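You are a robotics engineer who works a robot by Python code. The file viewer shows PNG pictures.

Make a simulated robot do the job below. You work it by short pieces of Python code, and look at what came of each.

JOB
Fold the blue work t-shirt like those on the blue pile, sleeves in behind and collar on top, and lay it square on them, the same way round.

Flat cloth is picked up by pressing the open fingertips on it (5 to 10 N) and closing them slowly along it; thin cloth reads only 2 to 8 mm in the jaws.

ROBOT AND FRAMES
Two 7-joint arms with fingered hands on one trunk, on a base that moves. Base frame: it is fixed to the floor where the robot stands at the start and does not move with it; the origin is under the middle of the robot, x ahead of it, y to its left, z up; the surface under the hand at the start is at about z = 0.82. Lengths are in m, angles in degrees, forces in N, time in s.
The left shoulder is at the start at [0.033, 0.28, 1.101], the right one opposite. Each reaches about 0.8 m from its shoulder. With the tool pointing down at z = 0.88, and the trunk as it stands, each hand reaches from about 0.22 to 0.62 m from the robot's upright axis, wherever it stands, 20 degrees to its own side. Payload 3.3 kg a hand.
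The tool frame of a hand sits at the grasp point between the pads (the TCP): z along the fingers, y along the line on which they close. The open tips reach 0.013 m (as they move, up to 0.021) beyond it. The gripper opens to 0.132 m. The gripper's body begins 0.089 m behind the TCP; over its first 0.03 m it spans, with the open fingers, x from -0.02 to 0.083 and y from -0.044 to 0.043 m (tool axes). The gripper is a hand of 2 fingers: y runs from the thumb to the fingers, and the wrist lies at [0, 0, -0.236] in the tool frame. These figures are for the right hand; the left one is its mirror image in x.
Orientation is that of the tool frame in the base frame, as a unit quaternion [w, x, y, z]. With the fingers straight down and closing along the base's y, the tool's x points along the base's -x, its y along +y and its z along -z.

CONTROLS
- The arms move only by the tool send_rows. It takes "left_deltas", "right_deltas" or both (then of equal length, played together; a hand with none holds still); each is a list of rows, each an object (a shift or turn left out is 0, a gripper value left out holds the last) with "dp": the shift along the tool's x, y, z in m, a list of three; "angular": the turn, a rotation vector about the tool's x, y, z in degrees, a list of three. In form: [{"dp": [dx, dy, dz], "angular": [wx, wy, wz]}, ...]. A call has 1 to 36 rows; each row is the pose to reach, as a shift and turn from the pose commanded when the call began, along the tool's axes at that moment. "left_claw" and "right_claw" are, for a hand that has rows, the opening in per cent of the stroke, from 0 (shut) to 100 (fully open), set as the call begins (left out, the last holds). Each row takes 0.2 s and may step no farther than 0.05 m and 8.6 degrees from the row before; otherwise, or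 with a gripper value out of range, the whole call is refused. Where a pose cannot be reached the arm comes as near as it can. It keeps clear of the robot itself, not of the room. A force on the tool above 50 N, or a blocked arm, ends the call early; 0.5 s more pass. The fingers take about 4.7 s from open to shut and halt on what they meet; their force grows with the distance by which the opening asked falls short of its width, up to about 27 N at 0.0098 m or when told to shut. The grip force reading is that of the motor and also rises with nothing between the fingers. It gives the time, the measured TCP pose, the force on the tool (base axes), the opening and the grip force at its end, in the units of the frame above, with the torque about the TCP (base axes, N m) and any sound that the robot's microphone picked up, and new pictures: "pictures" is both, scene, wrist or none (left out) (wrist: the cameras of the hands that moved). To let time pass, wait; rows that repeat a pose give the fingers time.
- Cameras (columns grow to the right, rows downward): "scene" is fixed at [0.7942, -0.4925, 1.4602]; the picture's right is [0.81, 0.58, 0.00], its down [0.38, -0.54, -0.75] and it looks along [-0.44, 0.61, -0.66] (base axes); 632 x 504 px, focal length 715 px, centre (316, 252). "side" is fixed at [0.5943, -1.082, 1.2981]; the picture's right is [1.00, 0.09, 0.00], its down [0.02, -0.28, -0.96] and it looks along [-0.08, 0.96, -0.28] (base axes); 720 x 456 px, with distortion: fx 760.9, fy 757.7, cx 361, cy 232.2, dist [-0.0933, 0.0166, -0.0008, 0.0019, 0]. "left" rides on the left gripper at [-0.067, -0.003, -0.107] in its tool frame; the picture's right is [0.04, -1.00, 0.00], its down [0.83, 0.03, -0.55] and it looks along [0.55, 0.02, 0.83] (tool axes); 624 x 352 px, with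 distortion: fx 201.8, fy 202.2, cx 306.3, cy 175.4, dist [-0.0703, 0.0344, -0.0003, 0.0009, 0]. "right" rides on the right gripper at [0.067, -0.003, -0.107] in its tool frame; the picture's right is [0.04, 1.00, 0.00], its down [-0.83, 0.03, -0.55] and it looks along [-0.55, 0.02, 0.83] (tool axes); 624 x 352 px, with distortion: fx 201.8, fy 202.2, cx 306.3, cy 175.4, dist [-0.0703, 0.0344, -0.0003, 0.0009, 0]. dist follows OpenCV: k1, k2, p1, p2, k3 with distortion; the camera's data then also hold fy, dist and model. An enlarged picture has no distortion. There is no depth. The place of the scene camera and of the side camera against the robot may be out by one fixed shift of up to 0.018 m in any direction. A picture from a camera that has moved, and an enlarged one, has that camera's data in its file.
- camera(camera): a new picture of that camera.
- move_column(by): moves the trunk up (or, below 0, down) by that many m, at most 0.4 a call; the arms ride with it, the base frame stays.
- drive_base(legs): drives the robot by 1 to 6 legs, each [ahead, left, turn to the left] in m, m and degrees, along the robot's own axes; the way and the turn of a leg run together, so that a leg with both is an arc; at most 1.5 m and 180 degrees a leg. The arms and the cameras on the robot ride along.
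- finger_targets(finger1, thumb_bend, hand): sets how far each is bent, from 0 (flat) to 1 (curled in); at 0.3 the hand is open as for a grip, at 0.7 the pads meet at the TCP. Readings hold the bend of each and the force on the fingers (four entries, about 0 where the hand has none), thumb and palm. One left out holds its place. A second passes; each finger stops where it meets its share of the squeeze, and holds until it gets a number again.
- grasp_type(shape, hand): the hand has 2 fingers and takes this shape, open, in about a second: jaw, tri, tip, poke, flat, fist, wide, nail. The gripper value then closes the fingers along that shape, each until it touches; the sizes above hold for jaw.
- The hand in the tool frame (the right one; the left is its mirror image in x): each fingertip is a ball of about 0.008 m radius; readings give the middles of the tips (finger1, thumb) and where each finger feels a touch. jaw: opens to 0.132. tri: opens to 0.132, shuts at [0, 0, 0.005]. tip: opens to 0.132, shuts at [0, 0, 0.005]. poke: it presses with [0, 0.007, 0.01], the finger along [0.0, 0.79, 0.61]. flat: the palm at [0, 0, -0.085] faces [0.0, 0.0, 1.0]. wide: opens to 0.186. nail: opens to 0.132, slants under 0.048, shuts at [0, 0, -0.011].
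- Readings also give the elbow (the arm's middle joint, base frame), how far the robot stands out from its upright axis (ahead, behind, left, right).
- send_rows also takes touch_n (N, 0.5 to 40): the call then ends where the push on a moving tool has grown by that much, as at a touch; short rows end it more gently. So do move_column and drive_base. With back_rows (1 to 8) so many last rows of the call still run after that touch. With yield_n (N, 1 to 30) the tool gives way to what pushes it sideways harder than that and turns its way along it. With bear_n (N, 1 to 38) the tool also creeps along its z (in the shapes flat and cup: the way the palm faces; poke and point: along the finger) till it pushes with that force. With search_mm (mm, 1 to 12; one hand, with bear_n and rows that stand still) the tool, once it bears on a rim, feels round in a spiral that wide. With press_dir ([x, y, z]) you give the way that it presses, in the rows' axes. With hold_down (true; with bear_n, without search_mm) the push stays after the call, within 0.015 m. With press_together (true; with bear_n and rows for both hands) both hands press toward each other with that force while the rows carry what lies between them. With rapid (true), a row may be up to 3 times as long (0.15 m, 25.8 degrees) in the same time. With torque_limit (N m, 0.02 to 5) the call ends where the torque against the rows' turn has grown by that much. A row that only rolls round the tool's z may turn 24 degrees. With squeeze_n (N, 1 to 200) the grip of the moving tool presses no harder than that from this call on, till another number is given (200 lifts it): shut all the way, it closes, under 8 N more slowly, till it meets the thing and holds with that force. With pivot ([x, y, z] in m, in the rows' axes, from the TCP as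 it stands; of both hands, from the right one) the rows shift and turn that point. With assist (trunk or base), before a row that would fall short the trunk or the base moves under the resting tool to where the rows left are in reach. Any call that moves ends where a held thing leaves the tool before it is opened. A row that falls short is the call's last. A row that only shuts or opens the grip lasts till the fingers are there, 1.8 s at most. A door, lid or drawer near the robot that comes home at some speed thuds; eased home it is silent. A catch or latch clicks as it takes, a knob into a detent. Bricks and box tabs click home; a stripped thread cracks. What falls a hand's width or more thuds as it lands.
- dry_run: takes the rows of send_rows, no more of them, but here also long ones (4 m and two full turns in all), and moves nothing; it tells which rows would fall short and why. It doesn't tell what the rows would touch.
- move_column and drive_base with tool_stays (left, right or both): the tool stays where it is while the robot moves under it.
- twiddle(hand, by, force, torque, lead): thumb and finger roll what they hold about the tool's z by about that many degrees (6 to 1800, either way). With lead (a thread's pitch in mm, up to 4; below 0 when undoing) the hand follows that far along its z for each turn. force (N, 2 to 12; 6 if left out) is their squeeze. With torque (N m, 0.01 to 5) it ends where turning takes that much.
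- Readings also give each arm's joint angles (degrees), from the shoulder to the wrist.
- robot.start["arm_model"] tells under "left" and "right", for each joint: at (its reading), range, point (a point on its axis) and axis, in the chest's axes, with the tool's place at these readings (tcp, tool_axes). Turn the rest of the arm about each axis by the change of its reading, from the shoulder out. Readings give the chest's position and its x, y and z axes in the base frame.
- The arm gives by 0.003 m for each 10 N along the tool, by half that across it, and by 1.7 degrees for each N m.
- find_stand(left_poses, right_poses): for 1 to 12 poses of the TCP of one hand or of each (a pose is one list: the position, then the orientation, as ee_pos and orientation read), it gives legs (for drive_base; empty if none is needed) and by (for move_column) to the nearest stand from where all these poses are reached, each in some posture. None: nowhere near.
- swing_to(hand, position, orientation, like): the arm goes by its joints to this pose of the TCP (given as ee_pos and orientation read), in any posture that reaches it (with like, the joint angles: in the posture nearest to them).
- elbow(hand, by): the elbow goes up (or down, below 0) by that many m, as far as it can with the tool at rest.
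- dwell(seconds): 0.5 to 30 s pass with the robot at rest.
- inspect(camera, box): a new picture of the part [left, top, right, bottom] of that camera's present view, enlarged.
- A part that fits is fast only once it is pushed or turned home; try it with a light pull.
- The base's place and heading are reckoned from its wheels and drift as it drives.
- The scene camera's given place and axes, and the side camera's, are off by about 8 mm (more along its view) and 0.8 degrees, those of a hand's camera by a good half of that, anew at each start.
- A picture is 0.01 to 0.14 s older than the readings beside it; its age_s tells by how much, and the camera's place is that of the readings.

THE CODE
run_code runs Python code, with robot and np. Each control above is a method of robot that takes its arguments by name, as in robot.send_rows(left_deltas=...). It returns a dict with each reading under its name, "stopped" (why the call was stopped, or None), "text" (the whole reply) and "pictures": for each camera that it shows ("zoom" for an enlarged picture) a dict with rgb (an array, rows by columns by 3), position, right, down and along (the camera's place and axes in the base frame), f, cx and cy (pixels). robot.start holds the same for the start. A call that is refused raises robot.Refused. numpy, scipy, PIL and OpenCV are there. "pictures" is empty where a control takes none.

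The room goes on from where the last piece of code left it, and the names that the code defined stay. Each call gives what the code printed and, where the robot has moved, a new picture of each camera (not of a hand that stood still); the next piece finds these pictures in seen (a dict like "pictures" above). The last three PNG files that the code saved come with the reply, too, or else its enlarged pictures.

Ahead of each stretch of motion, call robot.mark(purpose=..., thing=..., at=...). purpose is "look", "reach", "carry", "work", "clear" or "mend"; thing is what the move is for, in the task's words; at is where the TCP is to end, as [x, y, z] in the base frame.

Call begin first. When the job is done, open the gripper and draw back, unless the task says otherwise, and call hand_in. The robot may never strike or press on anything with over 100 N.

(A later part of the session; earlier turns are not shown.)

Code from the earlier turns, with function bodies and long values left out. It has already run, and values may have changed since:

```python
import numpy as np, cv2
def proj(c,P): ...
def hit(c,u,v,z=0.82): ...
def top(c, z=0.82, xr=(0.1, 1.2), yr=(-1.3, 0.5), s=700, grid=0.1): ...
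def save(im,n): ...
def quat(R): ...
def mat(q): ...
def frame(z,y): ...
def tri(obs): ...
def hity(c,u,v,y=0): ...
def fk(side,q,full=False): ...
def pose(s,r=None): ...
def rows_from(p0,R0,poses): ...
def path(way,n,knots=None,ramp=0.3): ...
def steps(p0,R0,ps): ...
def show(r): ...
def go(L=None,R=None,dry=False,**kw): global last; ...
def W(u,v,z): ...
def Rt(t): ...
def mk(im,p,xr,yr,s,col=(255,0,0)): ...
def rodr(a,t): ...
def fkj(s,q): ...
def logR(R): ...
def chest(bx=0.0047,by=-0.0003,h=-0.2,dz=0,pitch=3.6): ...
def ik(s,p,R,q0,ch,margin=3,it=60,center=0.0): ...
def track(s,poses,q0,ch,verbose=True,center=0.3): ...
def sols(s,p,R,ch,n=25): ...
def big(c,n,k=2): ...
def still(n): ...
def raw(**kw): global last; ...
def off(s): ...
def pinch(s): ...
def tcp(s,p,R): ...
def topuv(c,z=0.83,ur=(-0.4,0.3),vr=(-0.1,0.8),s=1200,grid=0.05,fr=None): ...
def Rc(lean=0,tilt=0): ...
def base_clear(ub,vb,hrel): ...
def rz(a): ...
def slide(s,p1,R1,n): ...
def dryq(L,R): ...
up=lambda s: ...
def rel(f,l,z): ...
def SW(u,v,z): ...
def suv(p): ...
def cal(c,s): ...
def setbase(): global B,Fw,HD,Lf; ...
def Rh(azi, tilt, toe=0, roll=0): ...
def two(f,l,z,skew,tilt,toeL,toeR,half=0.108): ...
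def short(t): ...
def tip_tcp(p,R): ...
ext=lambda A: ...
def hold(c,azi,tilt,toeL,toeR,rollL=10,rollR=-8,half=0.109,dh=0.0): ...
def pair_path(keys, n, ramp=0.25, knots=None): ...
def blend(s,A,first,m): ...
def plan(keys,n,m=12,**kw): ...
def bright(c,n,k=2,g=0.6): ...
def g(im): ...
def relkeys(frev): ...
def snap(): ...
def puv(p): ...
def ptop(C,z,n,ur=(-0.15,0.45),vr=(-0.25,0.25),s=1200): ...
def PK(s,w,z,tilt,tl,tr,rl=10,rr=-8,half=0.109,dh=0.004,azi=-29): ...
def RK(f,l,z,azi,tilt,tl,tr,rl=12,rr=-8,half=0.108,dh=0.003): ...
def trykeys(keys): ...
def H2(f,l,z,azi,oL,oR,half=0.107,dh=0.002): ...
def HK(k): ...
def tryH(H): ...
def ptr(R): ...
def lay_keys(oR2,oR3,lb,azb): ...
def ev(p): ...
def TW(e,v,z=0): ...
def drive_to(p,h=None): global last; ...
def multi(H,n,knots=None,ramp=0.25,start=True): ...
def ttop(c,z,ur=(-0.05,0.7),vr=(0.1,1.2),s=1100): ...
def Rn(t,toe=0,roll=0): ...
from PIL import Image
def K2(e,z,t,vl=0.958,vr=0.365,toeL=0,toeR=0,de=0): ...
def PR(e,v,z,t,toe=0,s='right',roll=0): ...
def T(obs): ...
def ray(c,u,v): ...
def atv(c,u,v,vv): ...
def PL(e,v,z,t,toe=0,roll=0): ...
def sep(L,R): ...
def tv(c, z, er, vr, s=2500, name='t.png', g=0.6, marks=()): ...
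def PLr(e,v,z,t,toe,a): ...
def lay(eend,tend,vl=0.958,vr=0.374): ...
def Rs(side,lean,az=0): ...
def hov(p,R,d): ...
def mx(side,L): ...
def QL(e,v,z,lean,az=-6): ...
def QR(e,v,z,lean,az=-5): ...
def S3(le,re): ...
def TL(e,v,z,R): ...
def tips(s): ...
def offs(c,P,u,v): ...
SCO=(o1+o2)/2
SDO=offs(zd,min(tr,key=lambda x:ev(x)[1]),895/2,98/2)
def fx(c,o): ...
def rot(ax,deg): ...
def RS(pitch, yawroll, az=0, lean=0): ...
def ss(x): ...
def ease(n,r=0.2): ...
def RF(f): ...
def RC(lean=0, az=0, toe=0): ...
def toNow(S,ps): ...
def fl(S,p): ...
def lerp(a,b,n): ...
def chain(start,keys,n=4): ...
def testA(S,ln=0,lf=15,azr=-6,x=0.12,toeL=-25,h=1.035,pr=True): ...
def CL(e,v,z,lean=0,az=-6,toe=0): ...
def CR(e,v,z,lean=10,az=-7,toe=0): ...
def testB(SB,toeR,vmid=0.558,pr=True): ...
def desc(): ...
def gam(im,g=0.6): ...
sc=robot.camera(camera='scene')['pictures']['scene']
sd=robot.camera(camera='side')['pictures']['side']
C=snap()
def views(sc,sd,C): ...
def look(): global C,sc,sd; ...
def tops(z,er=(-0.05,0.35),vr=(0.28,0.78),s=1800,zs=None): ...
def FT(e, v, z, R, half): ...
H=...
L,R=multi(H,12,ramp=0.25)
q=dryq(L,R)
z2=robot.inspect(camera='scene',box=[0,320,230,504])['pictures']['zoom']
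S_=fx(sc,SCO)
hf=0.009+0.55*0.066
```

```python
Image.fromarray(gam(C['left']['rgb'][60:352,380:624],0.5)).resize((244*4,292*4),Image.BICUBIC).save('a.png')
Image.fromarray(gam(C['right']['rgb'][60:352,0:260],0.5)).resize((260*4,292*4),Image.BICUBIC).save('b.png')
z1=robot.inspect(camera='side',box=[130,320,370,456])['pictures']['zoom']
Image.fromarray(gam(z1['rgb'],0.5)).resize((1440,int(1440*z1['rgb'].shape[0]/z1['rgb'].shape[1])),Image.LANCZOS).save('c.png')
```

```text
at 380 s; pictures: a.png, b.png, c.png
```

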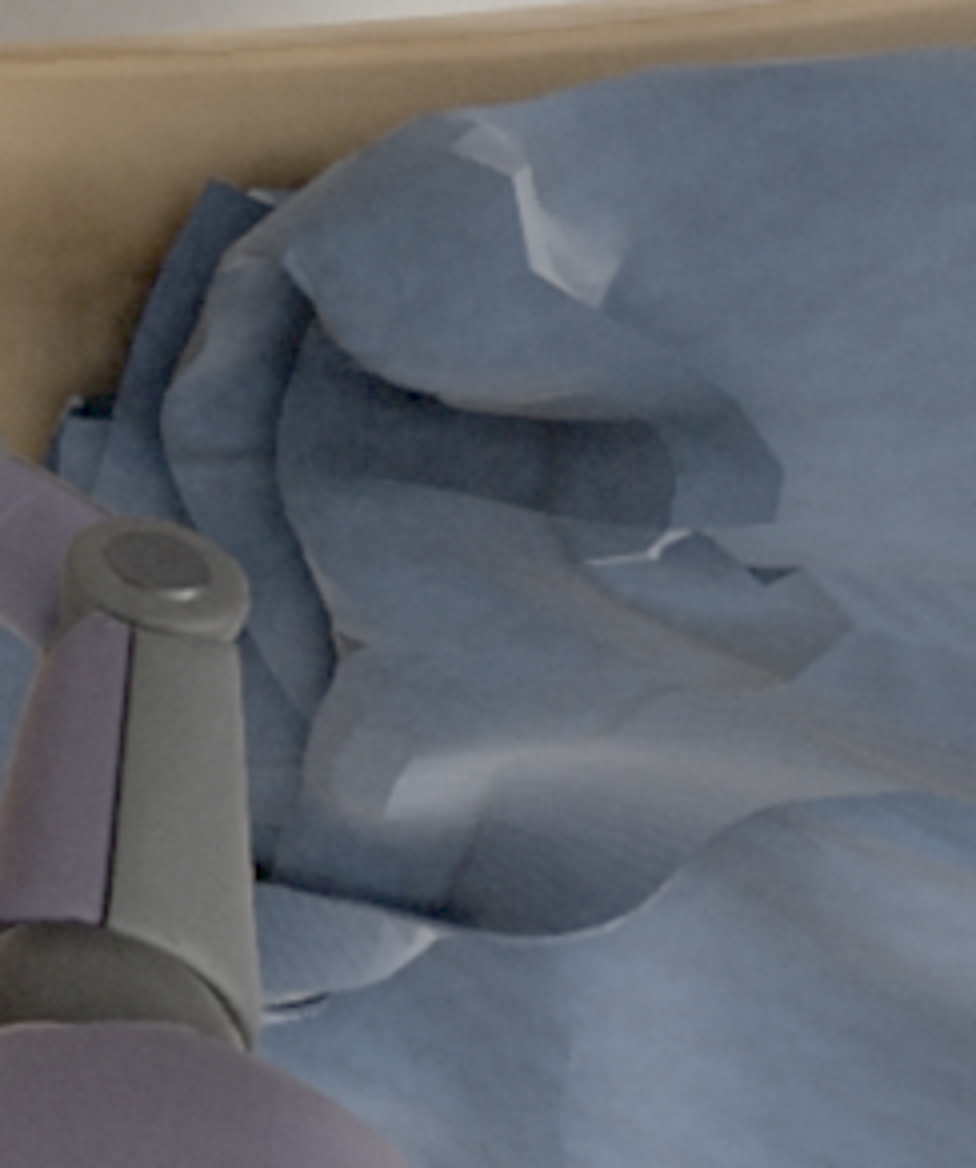

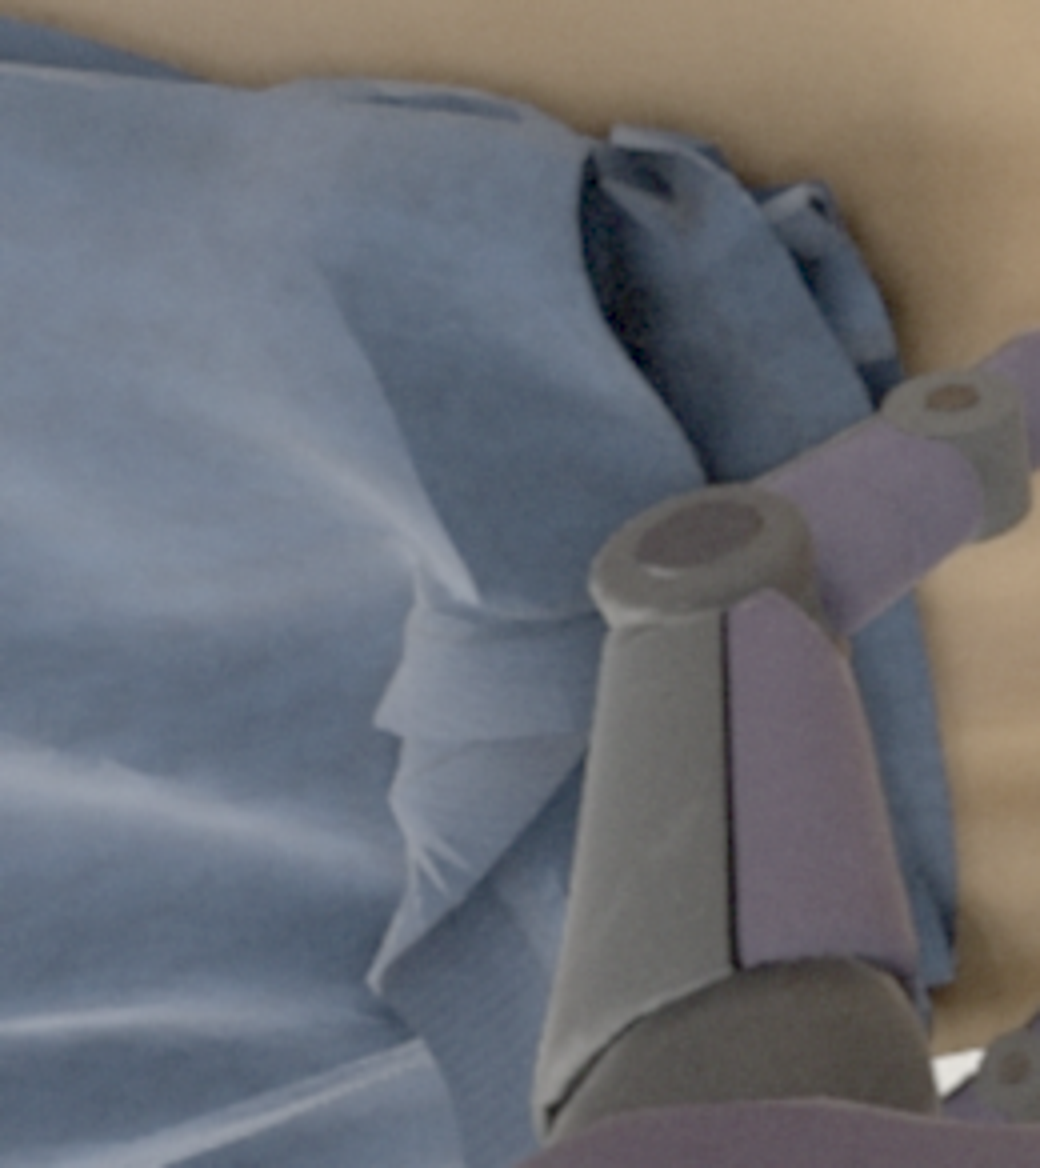

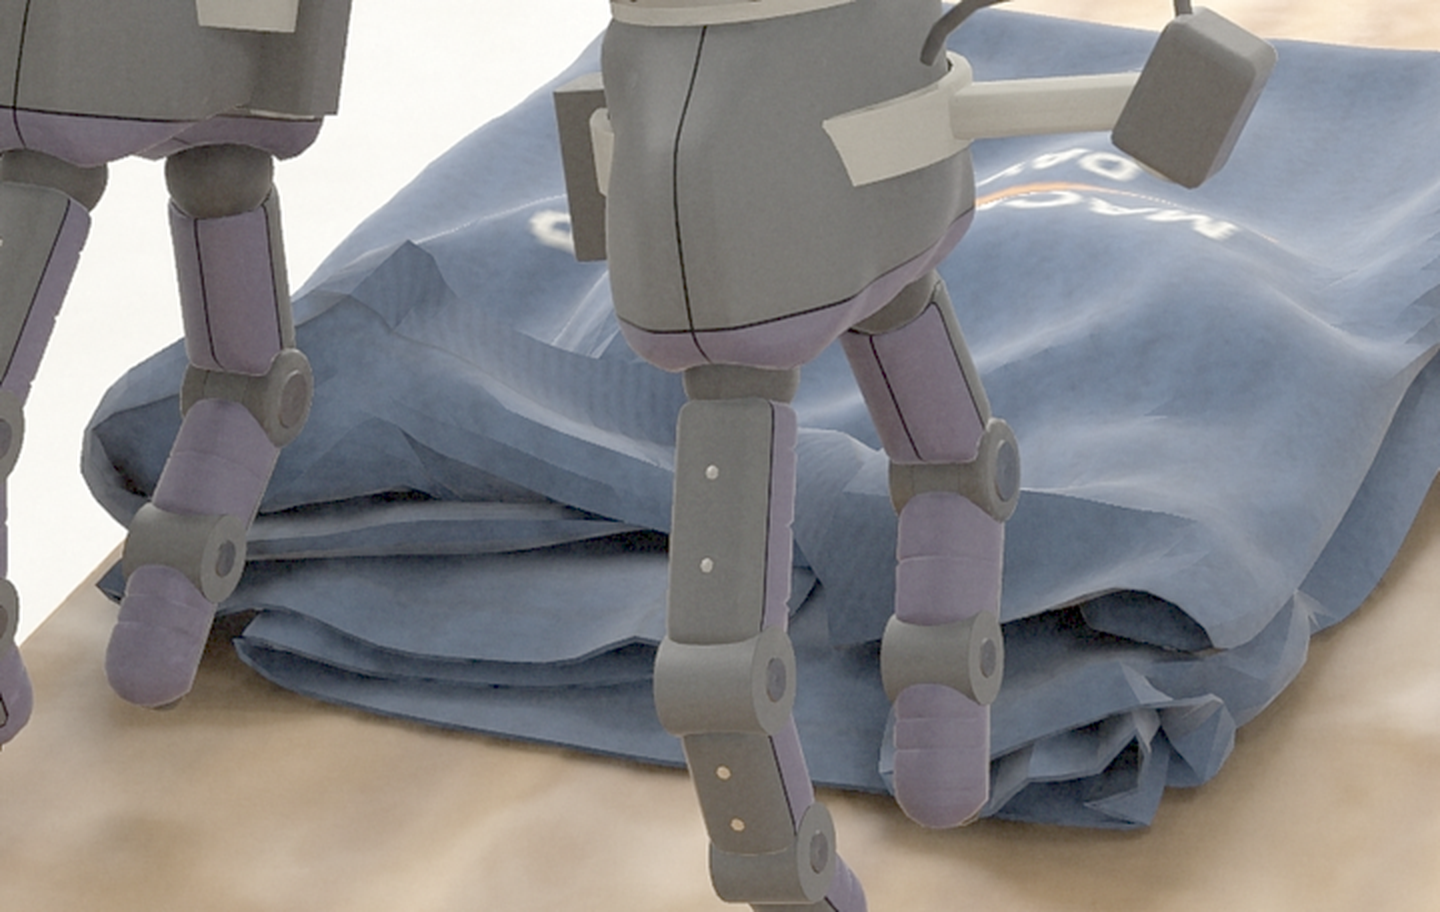

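```python
D_=fx(sd,SDO)
print('near tip',T([(S_,74.2,348.7),(D_,198.3,360)]), T([(S_,74.2,348.7),(D_,198.3,360),(C['left'],380+780/4,60+470/4)]))
print('far tip',T([(S_,136.7,439.2),(D_,270,392)]),T([(C['right'],94,240),(D_,270,392)]))
print('kink',T([(C['right'],93.5,306.5),(C['left'],530,292)]))
print('M',T([(S_,238,403),(D_,130+1225/6,320+232/6)]))
print('far shoulder', T([(C['right'],590/4,60+155/4),(D_,130+1215/6,320+648/6)]))
print('far hem corner', T([(C['right'],893/4,60+360/4),(D_,130+1150/6,320+822/6)]))
print('near hem corner', T([(C['left'],380+213/4,60+182/4),(D_,130+97/6,320+587/6)]))
print('near hem corner2', T([(C['left'],380+75/4,60+402/4),(D_,130+236/6,320+642/6)]))
```

```text
near tip (array([0.041, 0.467, 0.872]), array([0.007, 0.007])) (array([0.037, 0.46 , 0.864]), array([0.014, 0.012, 0.02 ]))
far tip (array([0.146, 0.458, 0.838]), array([0.002, 0.002])) (array([0.147, 0.453, 0.841]), array([0.002, 0.002]))
kink (array([0.107, 0.455, 0.859]), array([0.001, 0.001]))
M (array([0.199, 0.552, 0.848]), array([0.003, 0.003]))
far shoulder (array([0.241, 0.388, 0.842]), array([0.002, 0.002]))
far hem corner (array([0.22 , 0.358, 0.826]), array([0.018, 0.018]))
near hem corner (array([0.009, 0.39 , 0.822]), array([0., 0.]))
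near hem corner2 (array([0.047, 0.376, 0.824]), array([0., 0.]))
at 380 s; pictures: none, as the robot has not moved
```

```python
hf=0.009+0.55*0.066
H=[(FT(0.050,0.372,0.895,RC(0,-4,-20),hf),TL(0.215,0.325,0.90,RC(10,-4,-5))),
   (FT(0.066,0.46,0.908,RC(2,-4,-15),hf),TL(0.228,0.365,0.935,RC(10,-4,3))),
   (FT(0.072,0.503,0.885,RC(3,-4,-13),hf),TL(0.232,0.385,0.94,RC(10,-4,6))),
   (FT(0.072,0.502,0.851,RC(3,-4,-13),hf),TL(0.233,0.39,0.94,RC(10,-4,7)))]
L,R=multi(H,15,ramp=0.2)
q=dryq(L,R); print(mx('left',L),mx('right',R),q)
robot.mark(purpose='reach',thing='blue work t-shirt',at=[float(x) for x in H[-1][0][0]])
if 'every' in q: r=go(L,R,left_claw=55,right_claw=50)
for s in ('left','right'): print(s,[np.round(ev(t),3) for t in tips(s)])
look(); views(sc,sd,C)
```

```text
[0.021 1.084] [0.017 1.611] every row is in reach
t 383.0 stopped None
left [0.3427, -0.2449, 0.864] z [-0.   -0.23 -0.97] F [0.3, 0.1, 0.0] w 0.072 g 0.1 tips [[0.0011, 0.0438, 0.0052], [-0.0009, -0.045, 0.0052]] q [118.1, 7.5, -109.2, 101.0, -55.4, 22.5, 74.4]
right [0.4946, -0.337, 0.9447] z [ 0.19  0.08 -0.98] F [0.0, 0.4, 0.1] w 0.0651 g 0.1 tips [[0.0003, 0.0404, 0.0046], [-0.0004, -0.0414, 0.0052]] q [129.1, 0.8, -117.6, 77.3, -66.5, 29.2, -77.4]
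base [-0.0021, -0.3514, 12.7] chest [0.0161, -0.3481, 1.1003] [0.9742, 0.2164, -0.0644]
left [array([0.067, 0.416, 0.869]), array([0.071, 0.502, 0.849])]
right [array([0.23 , 0.35 , 0.936]), array([0.235, 0.431, 0.944])]
at 383 s; pictures: scene, right, left, side, a.png, b.png, c.png
```

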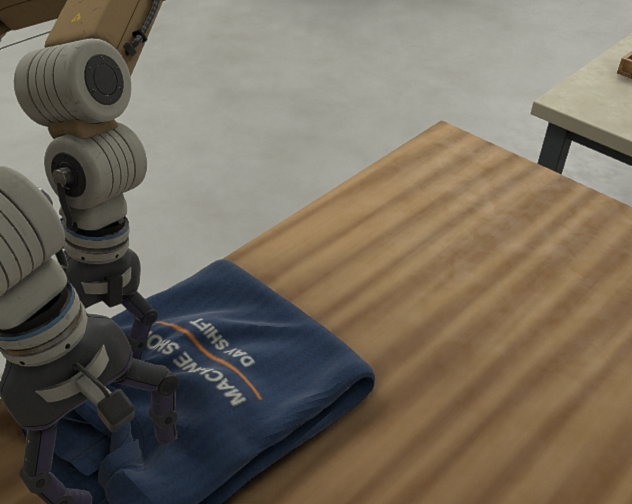

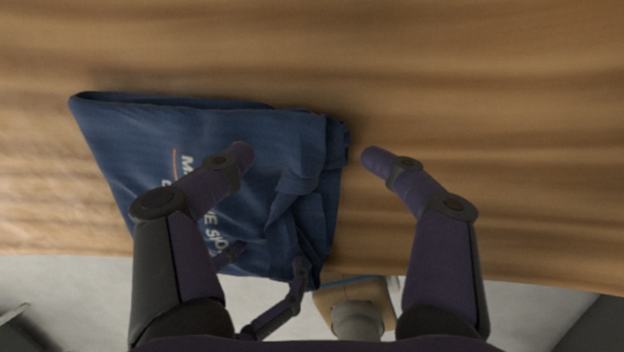

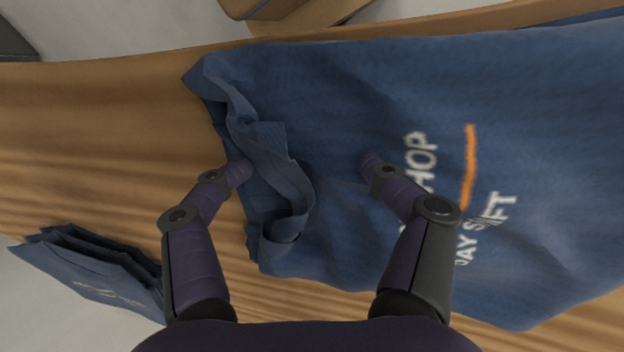

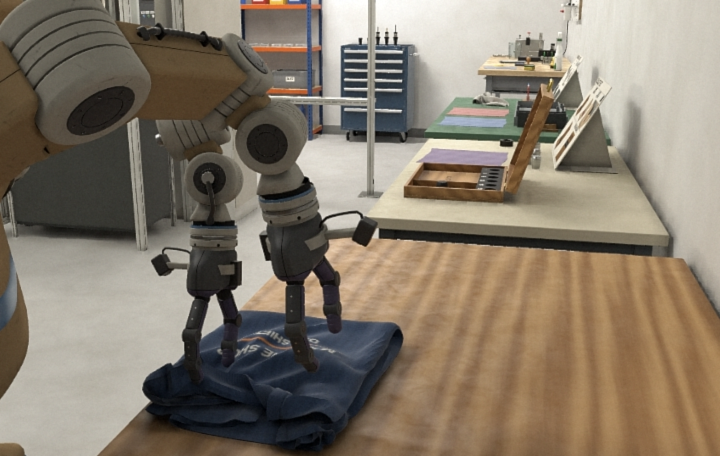

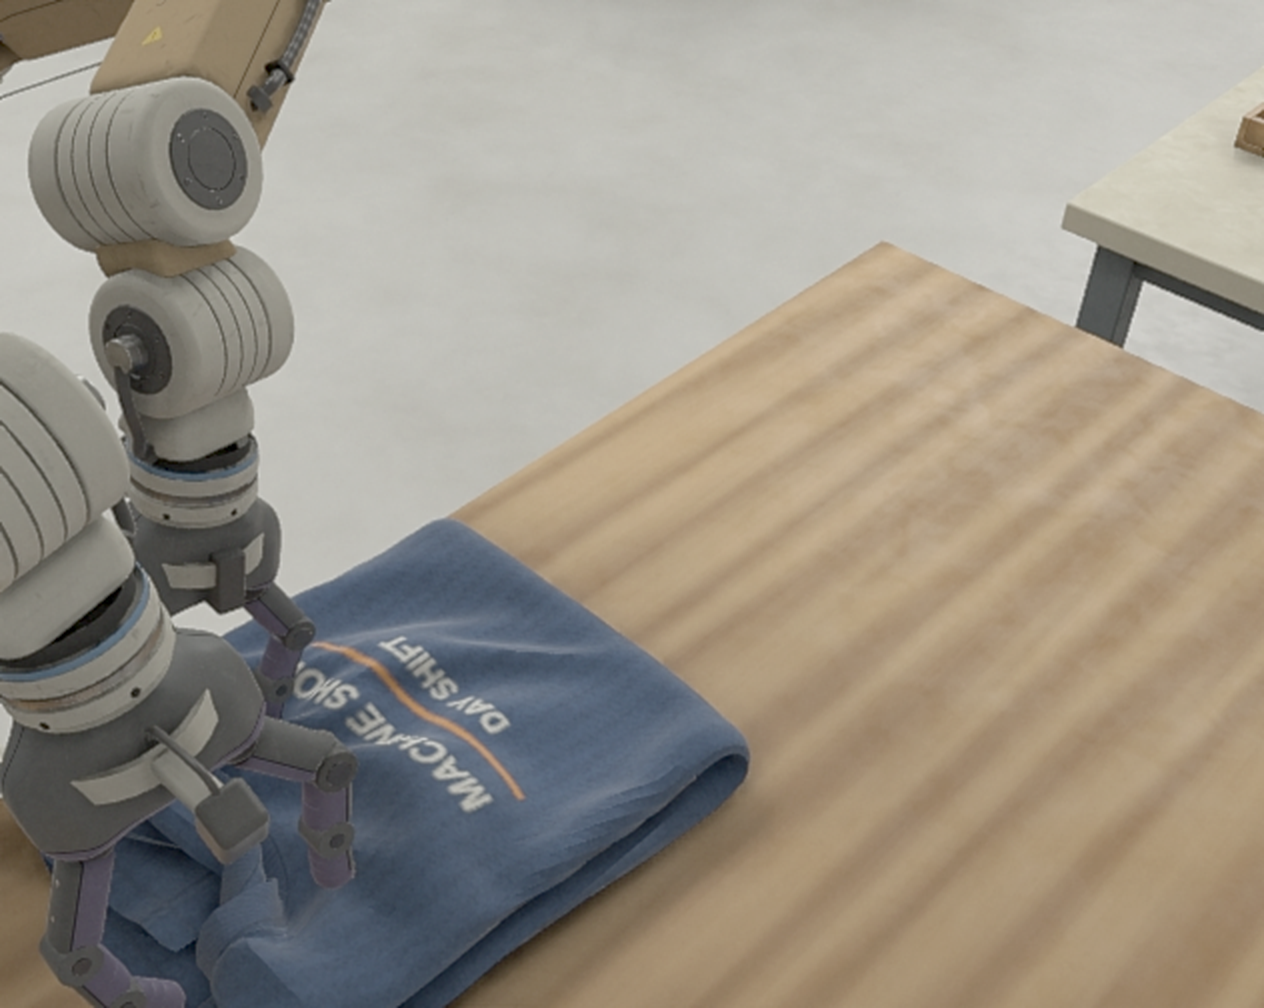

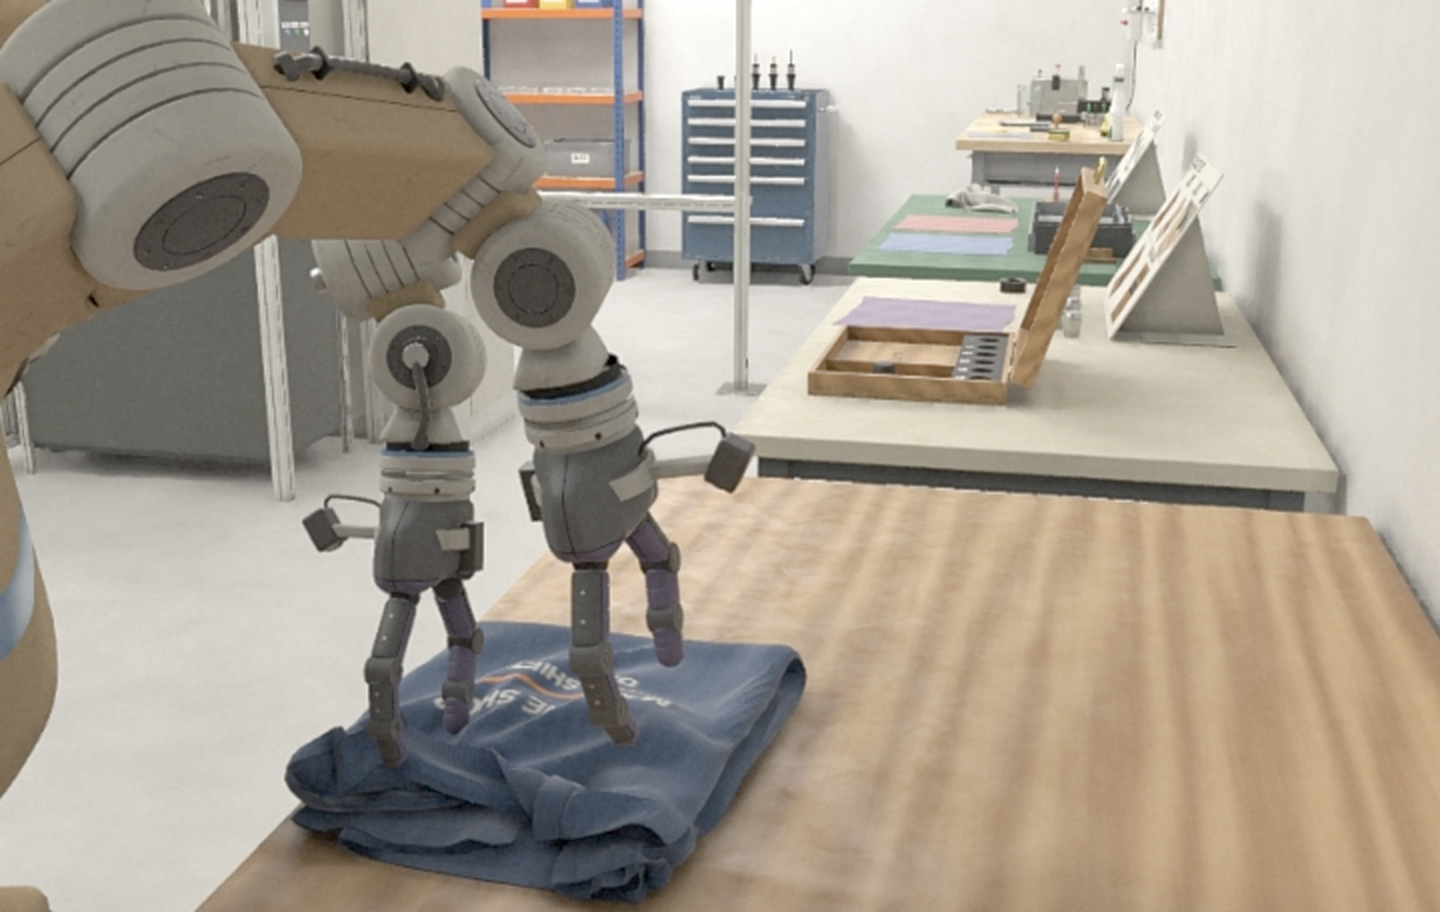

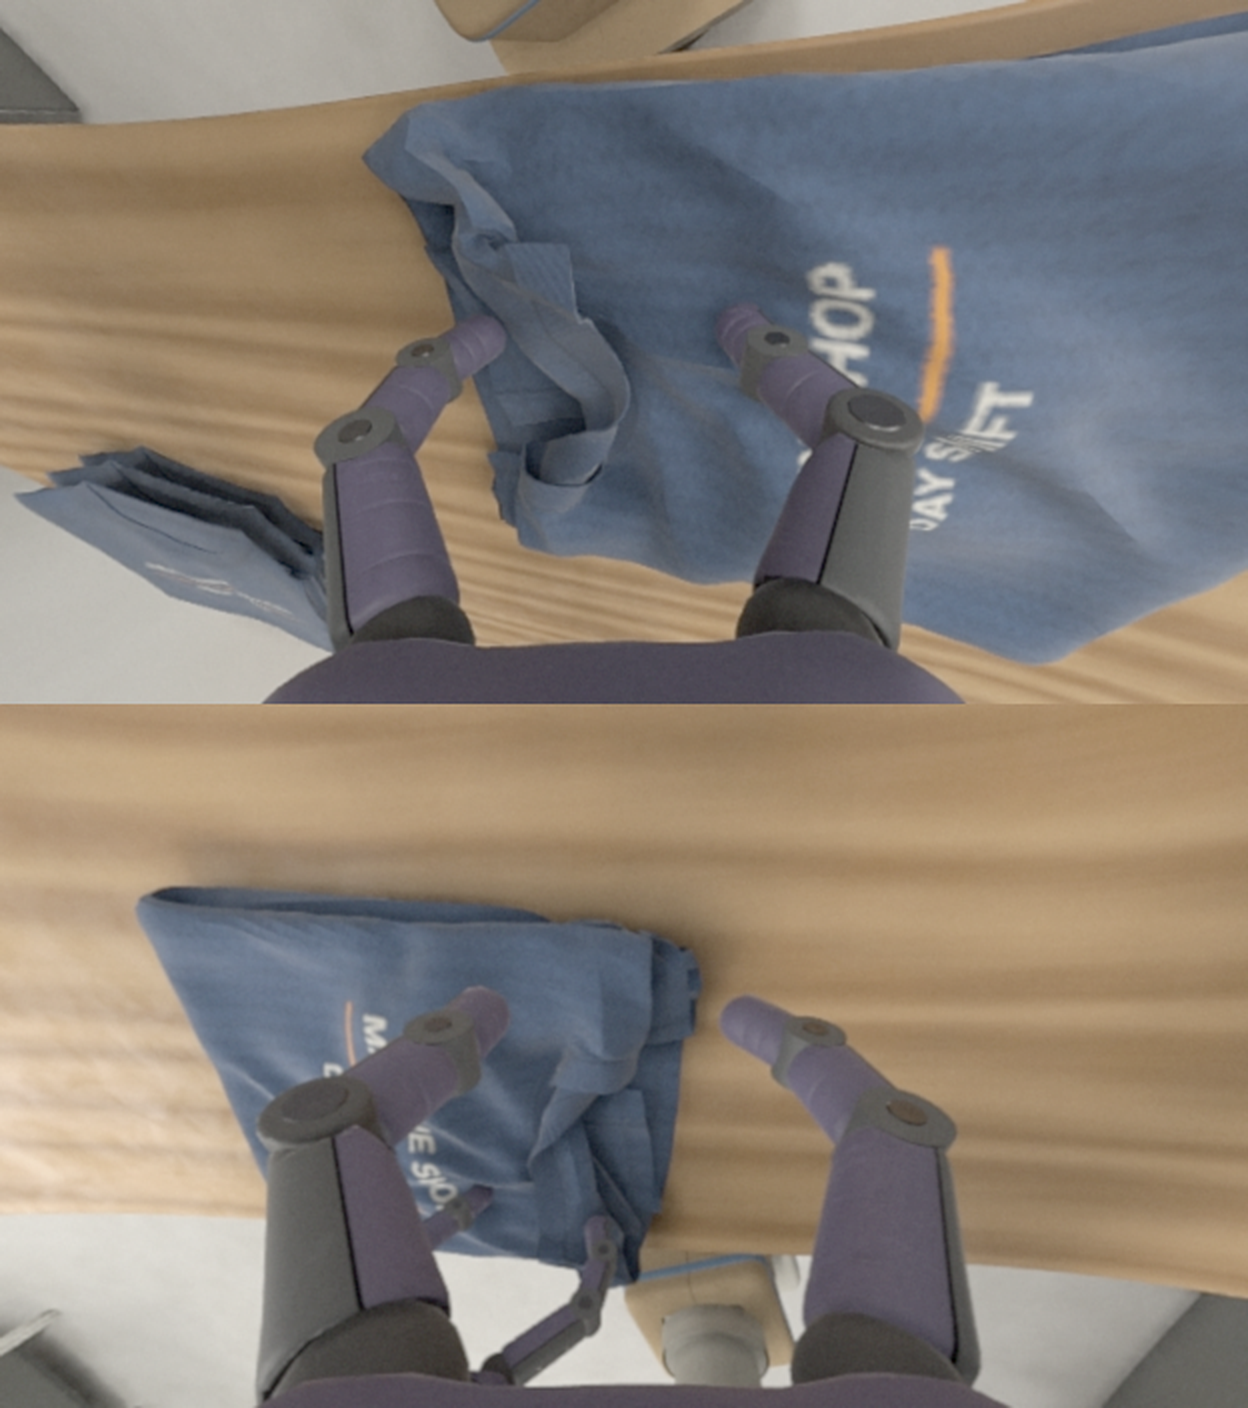

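```python
pr=pose('right')
H=[FT(0.068,0.46,0.844,RC(3,-4,-15),hf),FT(0.063,0.41,0.842,RC(3,-4,-18),hf),FT(0.058,0.335,0.837,RC(3,-4,-24),hf)]
L=path([pose('left')]+H,18,None,0.2)
q=dryq(L,None); print(mx('left',L),q)
robot.mark(purpose='work',thing='blue work t-shirt',at=[float(x) for x in H[-1][0]])
if 'every' in q: r=go(L,None)
for s in ('left','right'): print(s,[np.round(ev(t),3) for t in tips(s)])
look(); views(sc,sd,C)
```

```text
[0.011 0.885] every row is in reach
t 387.0 stopped None
left [0.3066, -0.4064, 0.8589] z [-0.03 -0.41 -0.91] F [0.3, 0.2, -0.2] w 0.072 g 0.0 tips [[0.0011, 0.0438, 0.0052], [-0.0009, -0.045, 0.0052]] q [111.2, -10.0, -101.2, 92.6, -49.8, 16.5, 86.4]
right [0.4948, -0.3377, 0.9446] z [ 0.19  0.08 -0.98] F [0.2, 0.3, 0.4] w 0.0651 g 0.0 tips [[0.0003, 0.0404, 0.0046], [-0.0004, -0.0414, 0.0052]] q [129.3, 0.8, -117.6, 77.2, -66.6, 29.4, -77.5]
base [-0.0021, -0.3514, 12.7] chest [0.0161, -0.3488, 1.0991] [0.9742, 0.2164, -0.0648]
left [array([0.054, 0.252, 0.872]), array([0.058, 0.333, 0.836])]
right [array([0.231, 0.349, 0.935]), array([0.236, 0.43 , 0.944])]
at 387 s; pictures: scene, left, side, a.png, b.png, c.png
```

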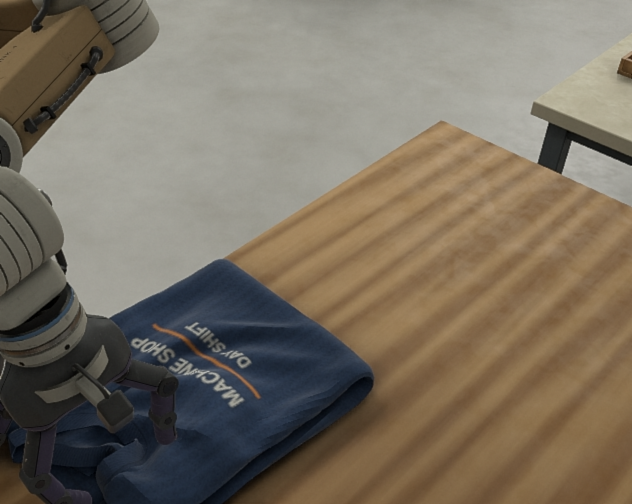

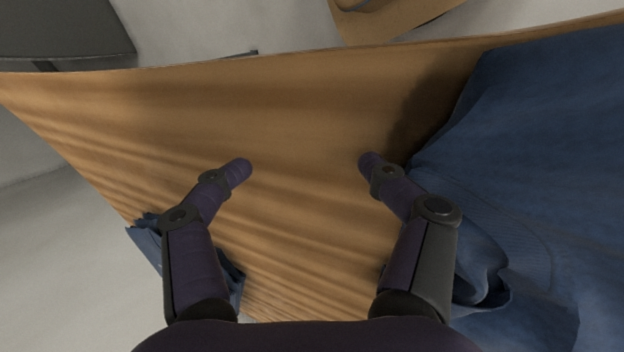

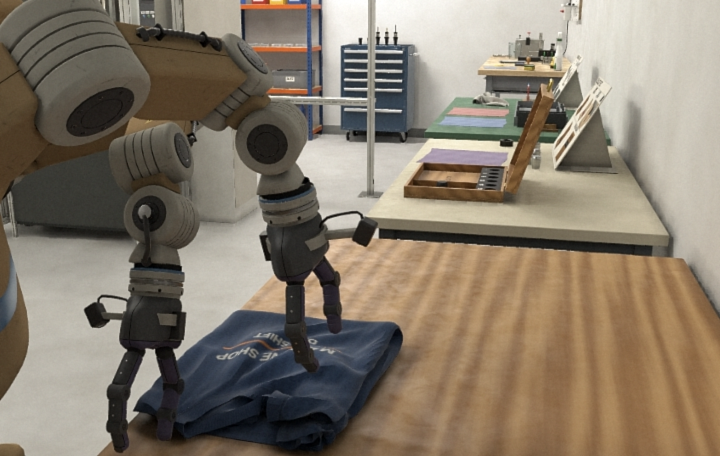

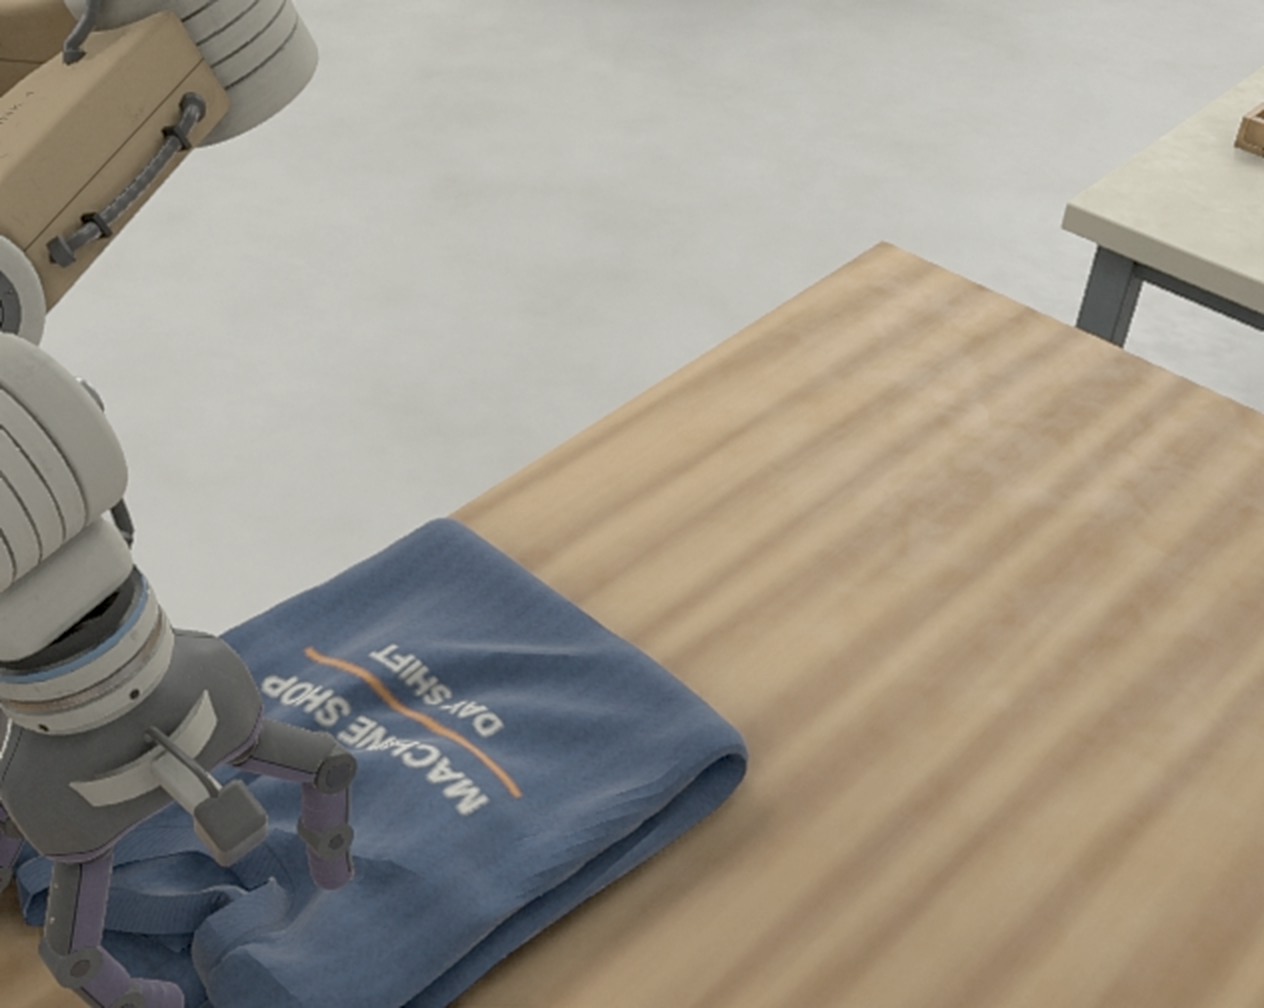

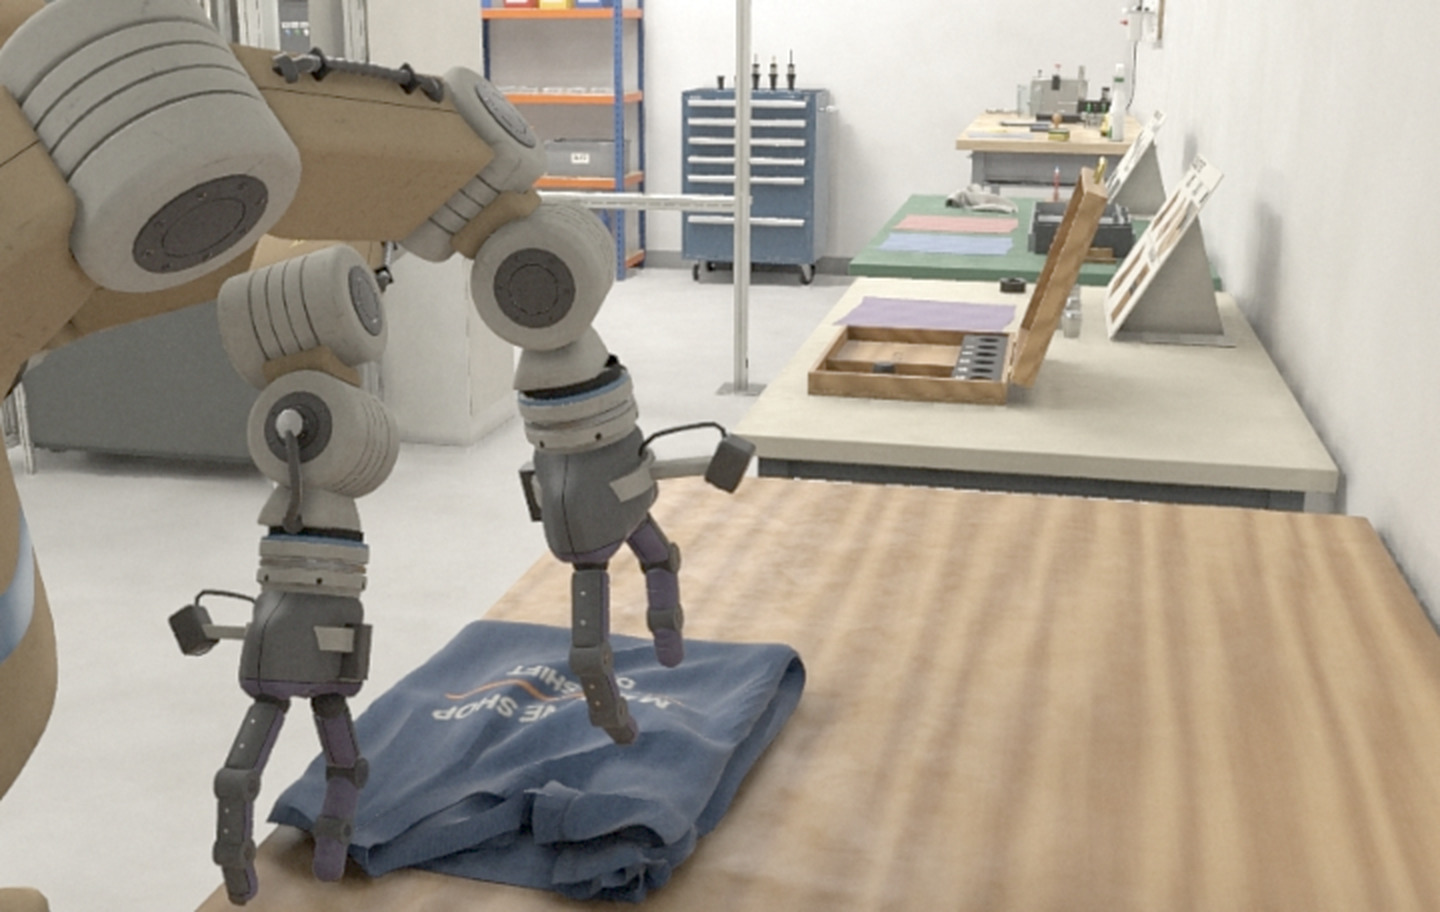

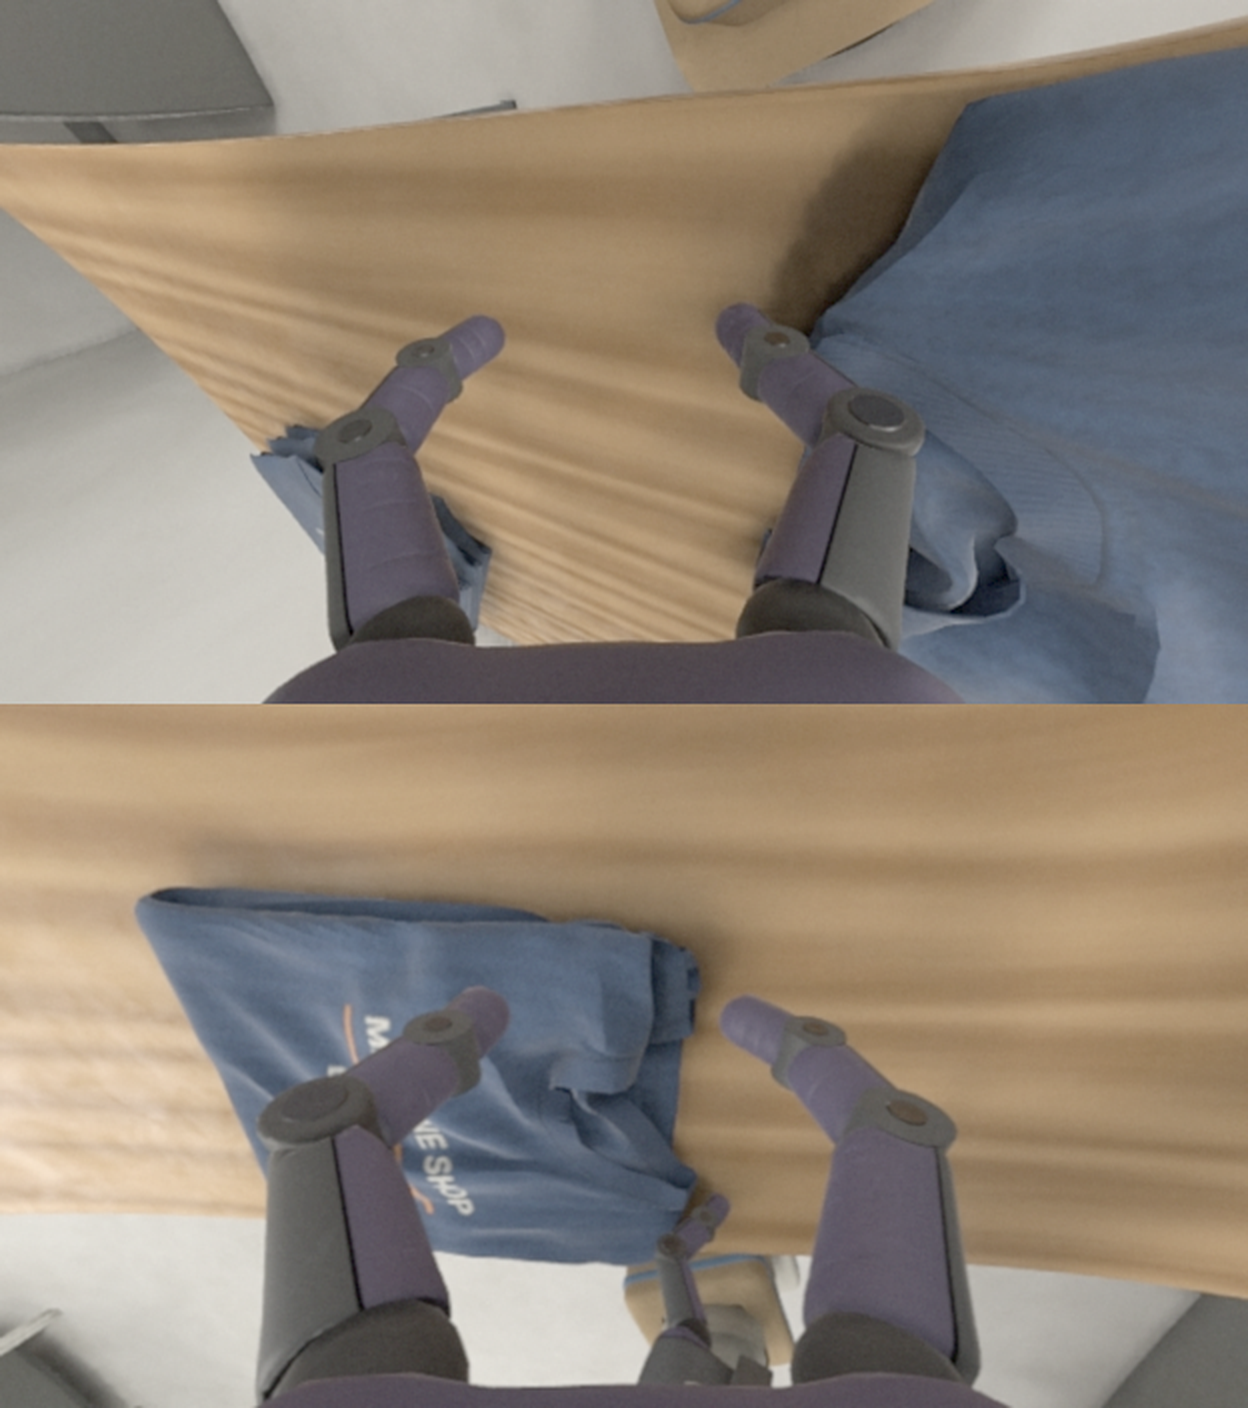

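```python
tv(C['right'],0.845,(-0.05,0.30),(0.30,0.72),s=3000,name='a.png')
z2=robot.inspect(camera='scene',box=[0,380,210,504])['pictures']['zoom']
Image.fromarray(gam(z2['rgb'],0.5)).resize((1260,int(1260*z2['rgb'].shape[0]/z2['rgb'].shape[1])),Image.LANCZOS).save('b.png')
z1=robot.inspect(camera='side',box=[130,340,370,456])['pictures']['zoom']
Image.fromarray(gam(z1['rgb'],0.5)).resize((1440,int(1440*z1['rgb'].shape[0]/z1['rgb'].shape[1])),Image.LANCZOS).save('c.png')
```

```text
at 387 s; pictures: a.png, b.png, c.png
```

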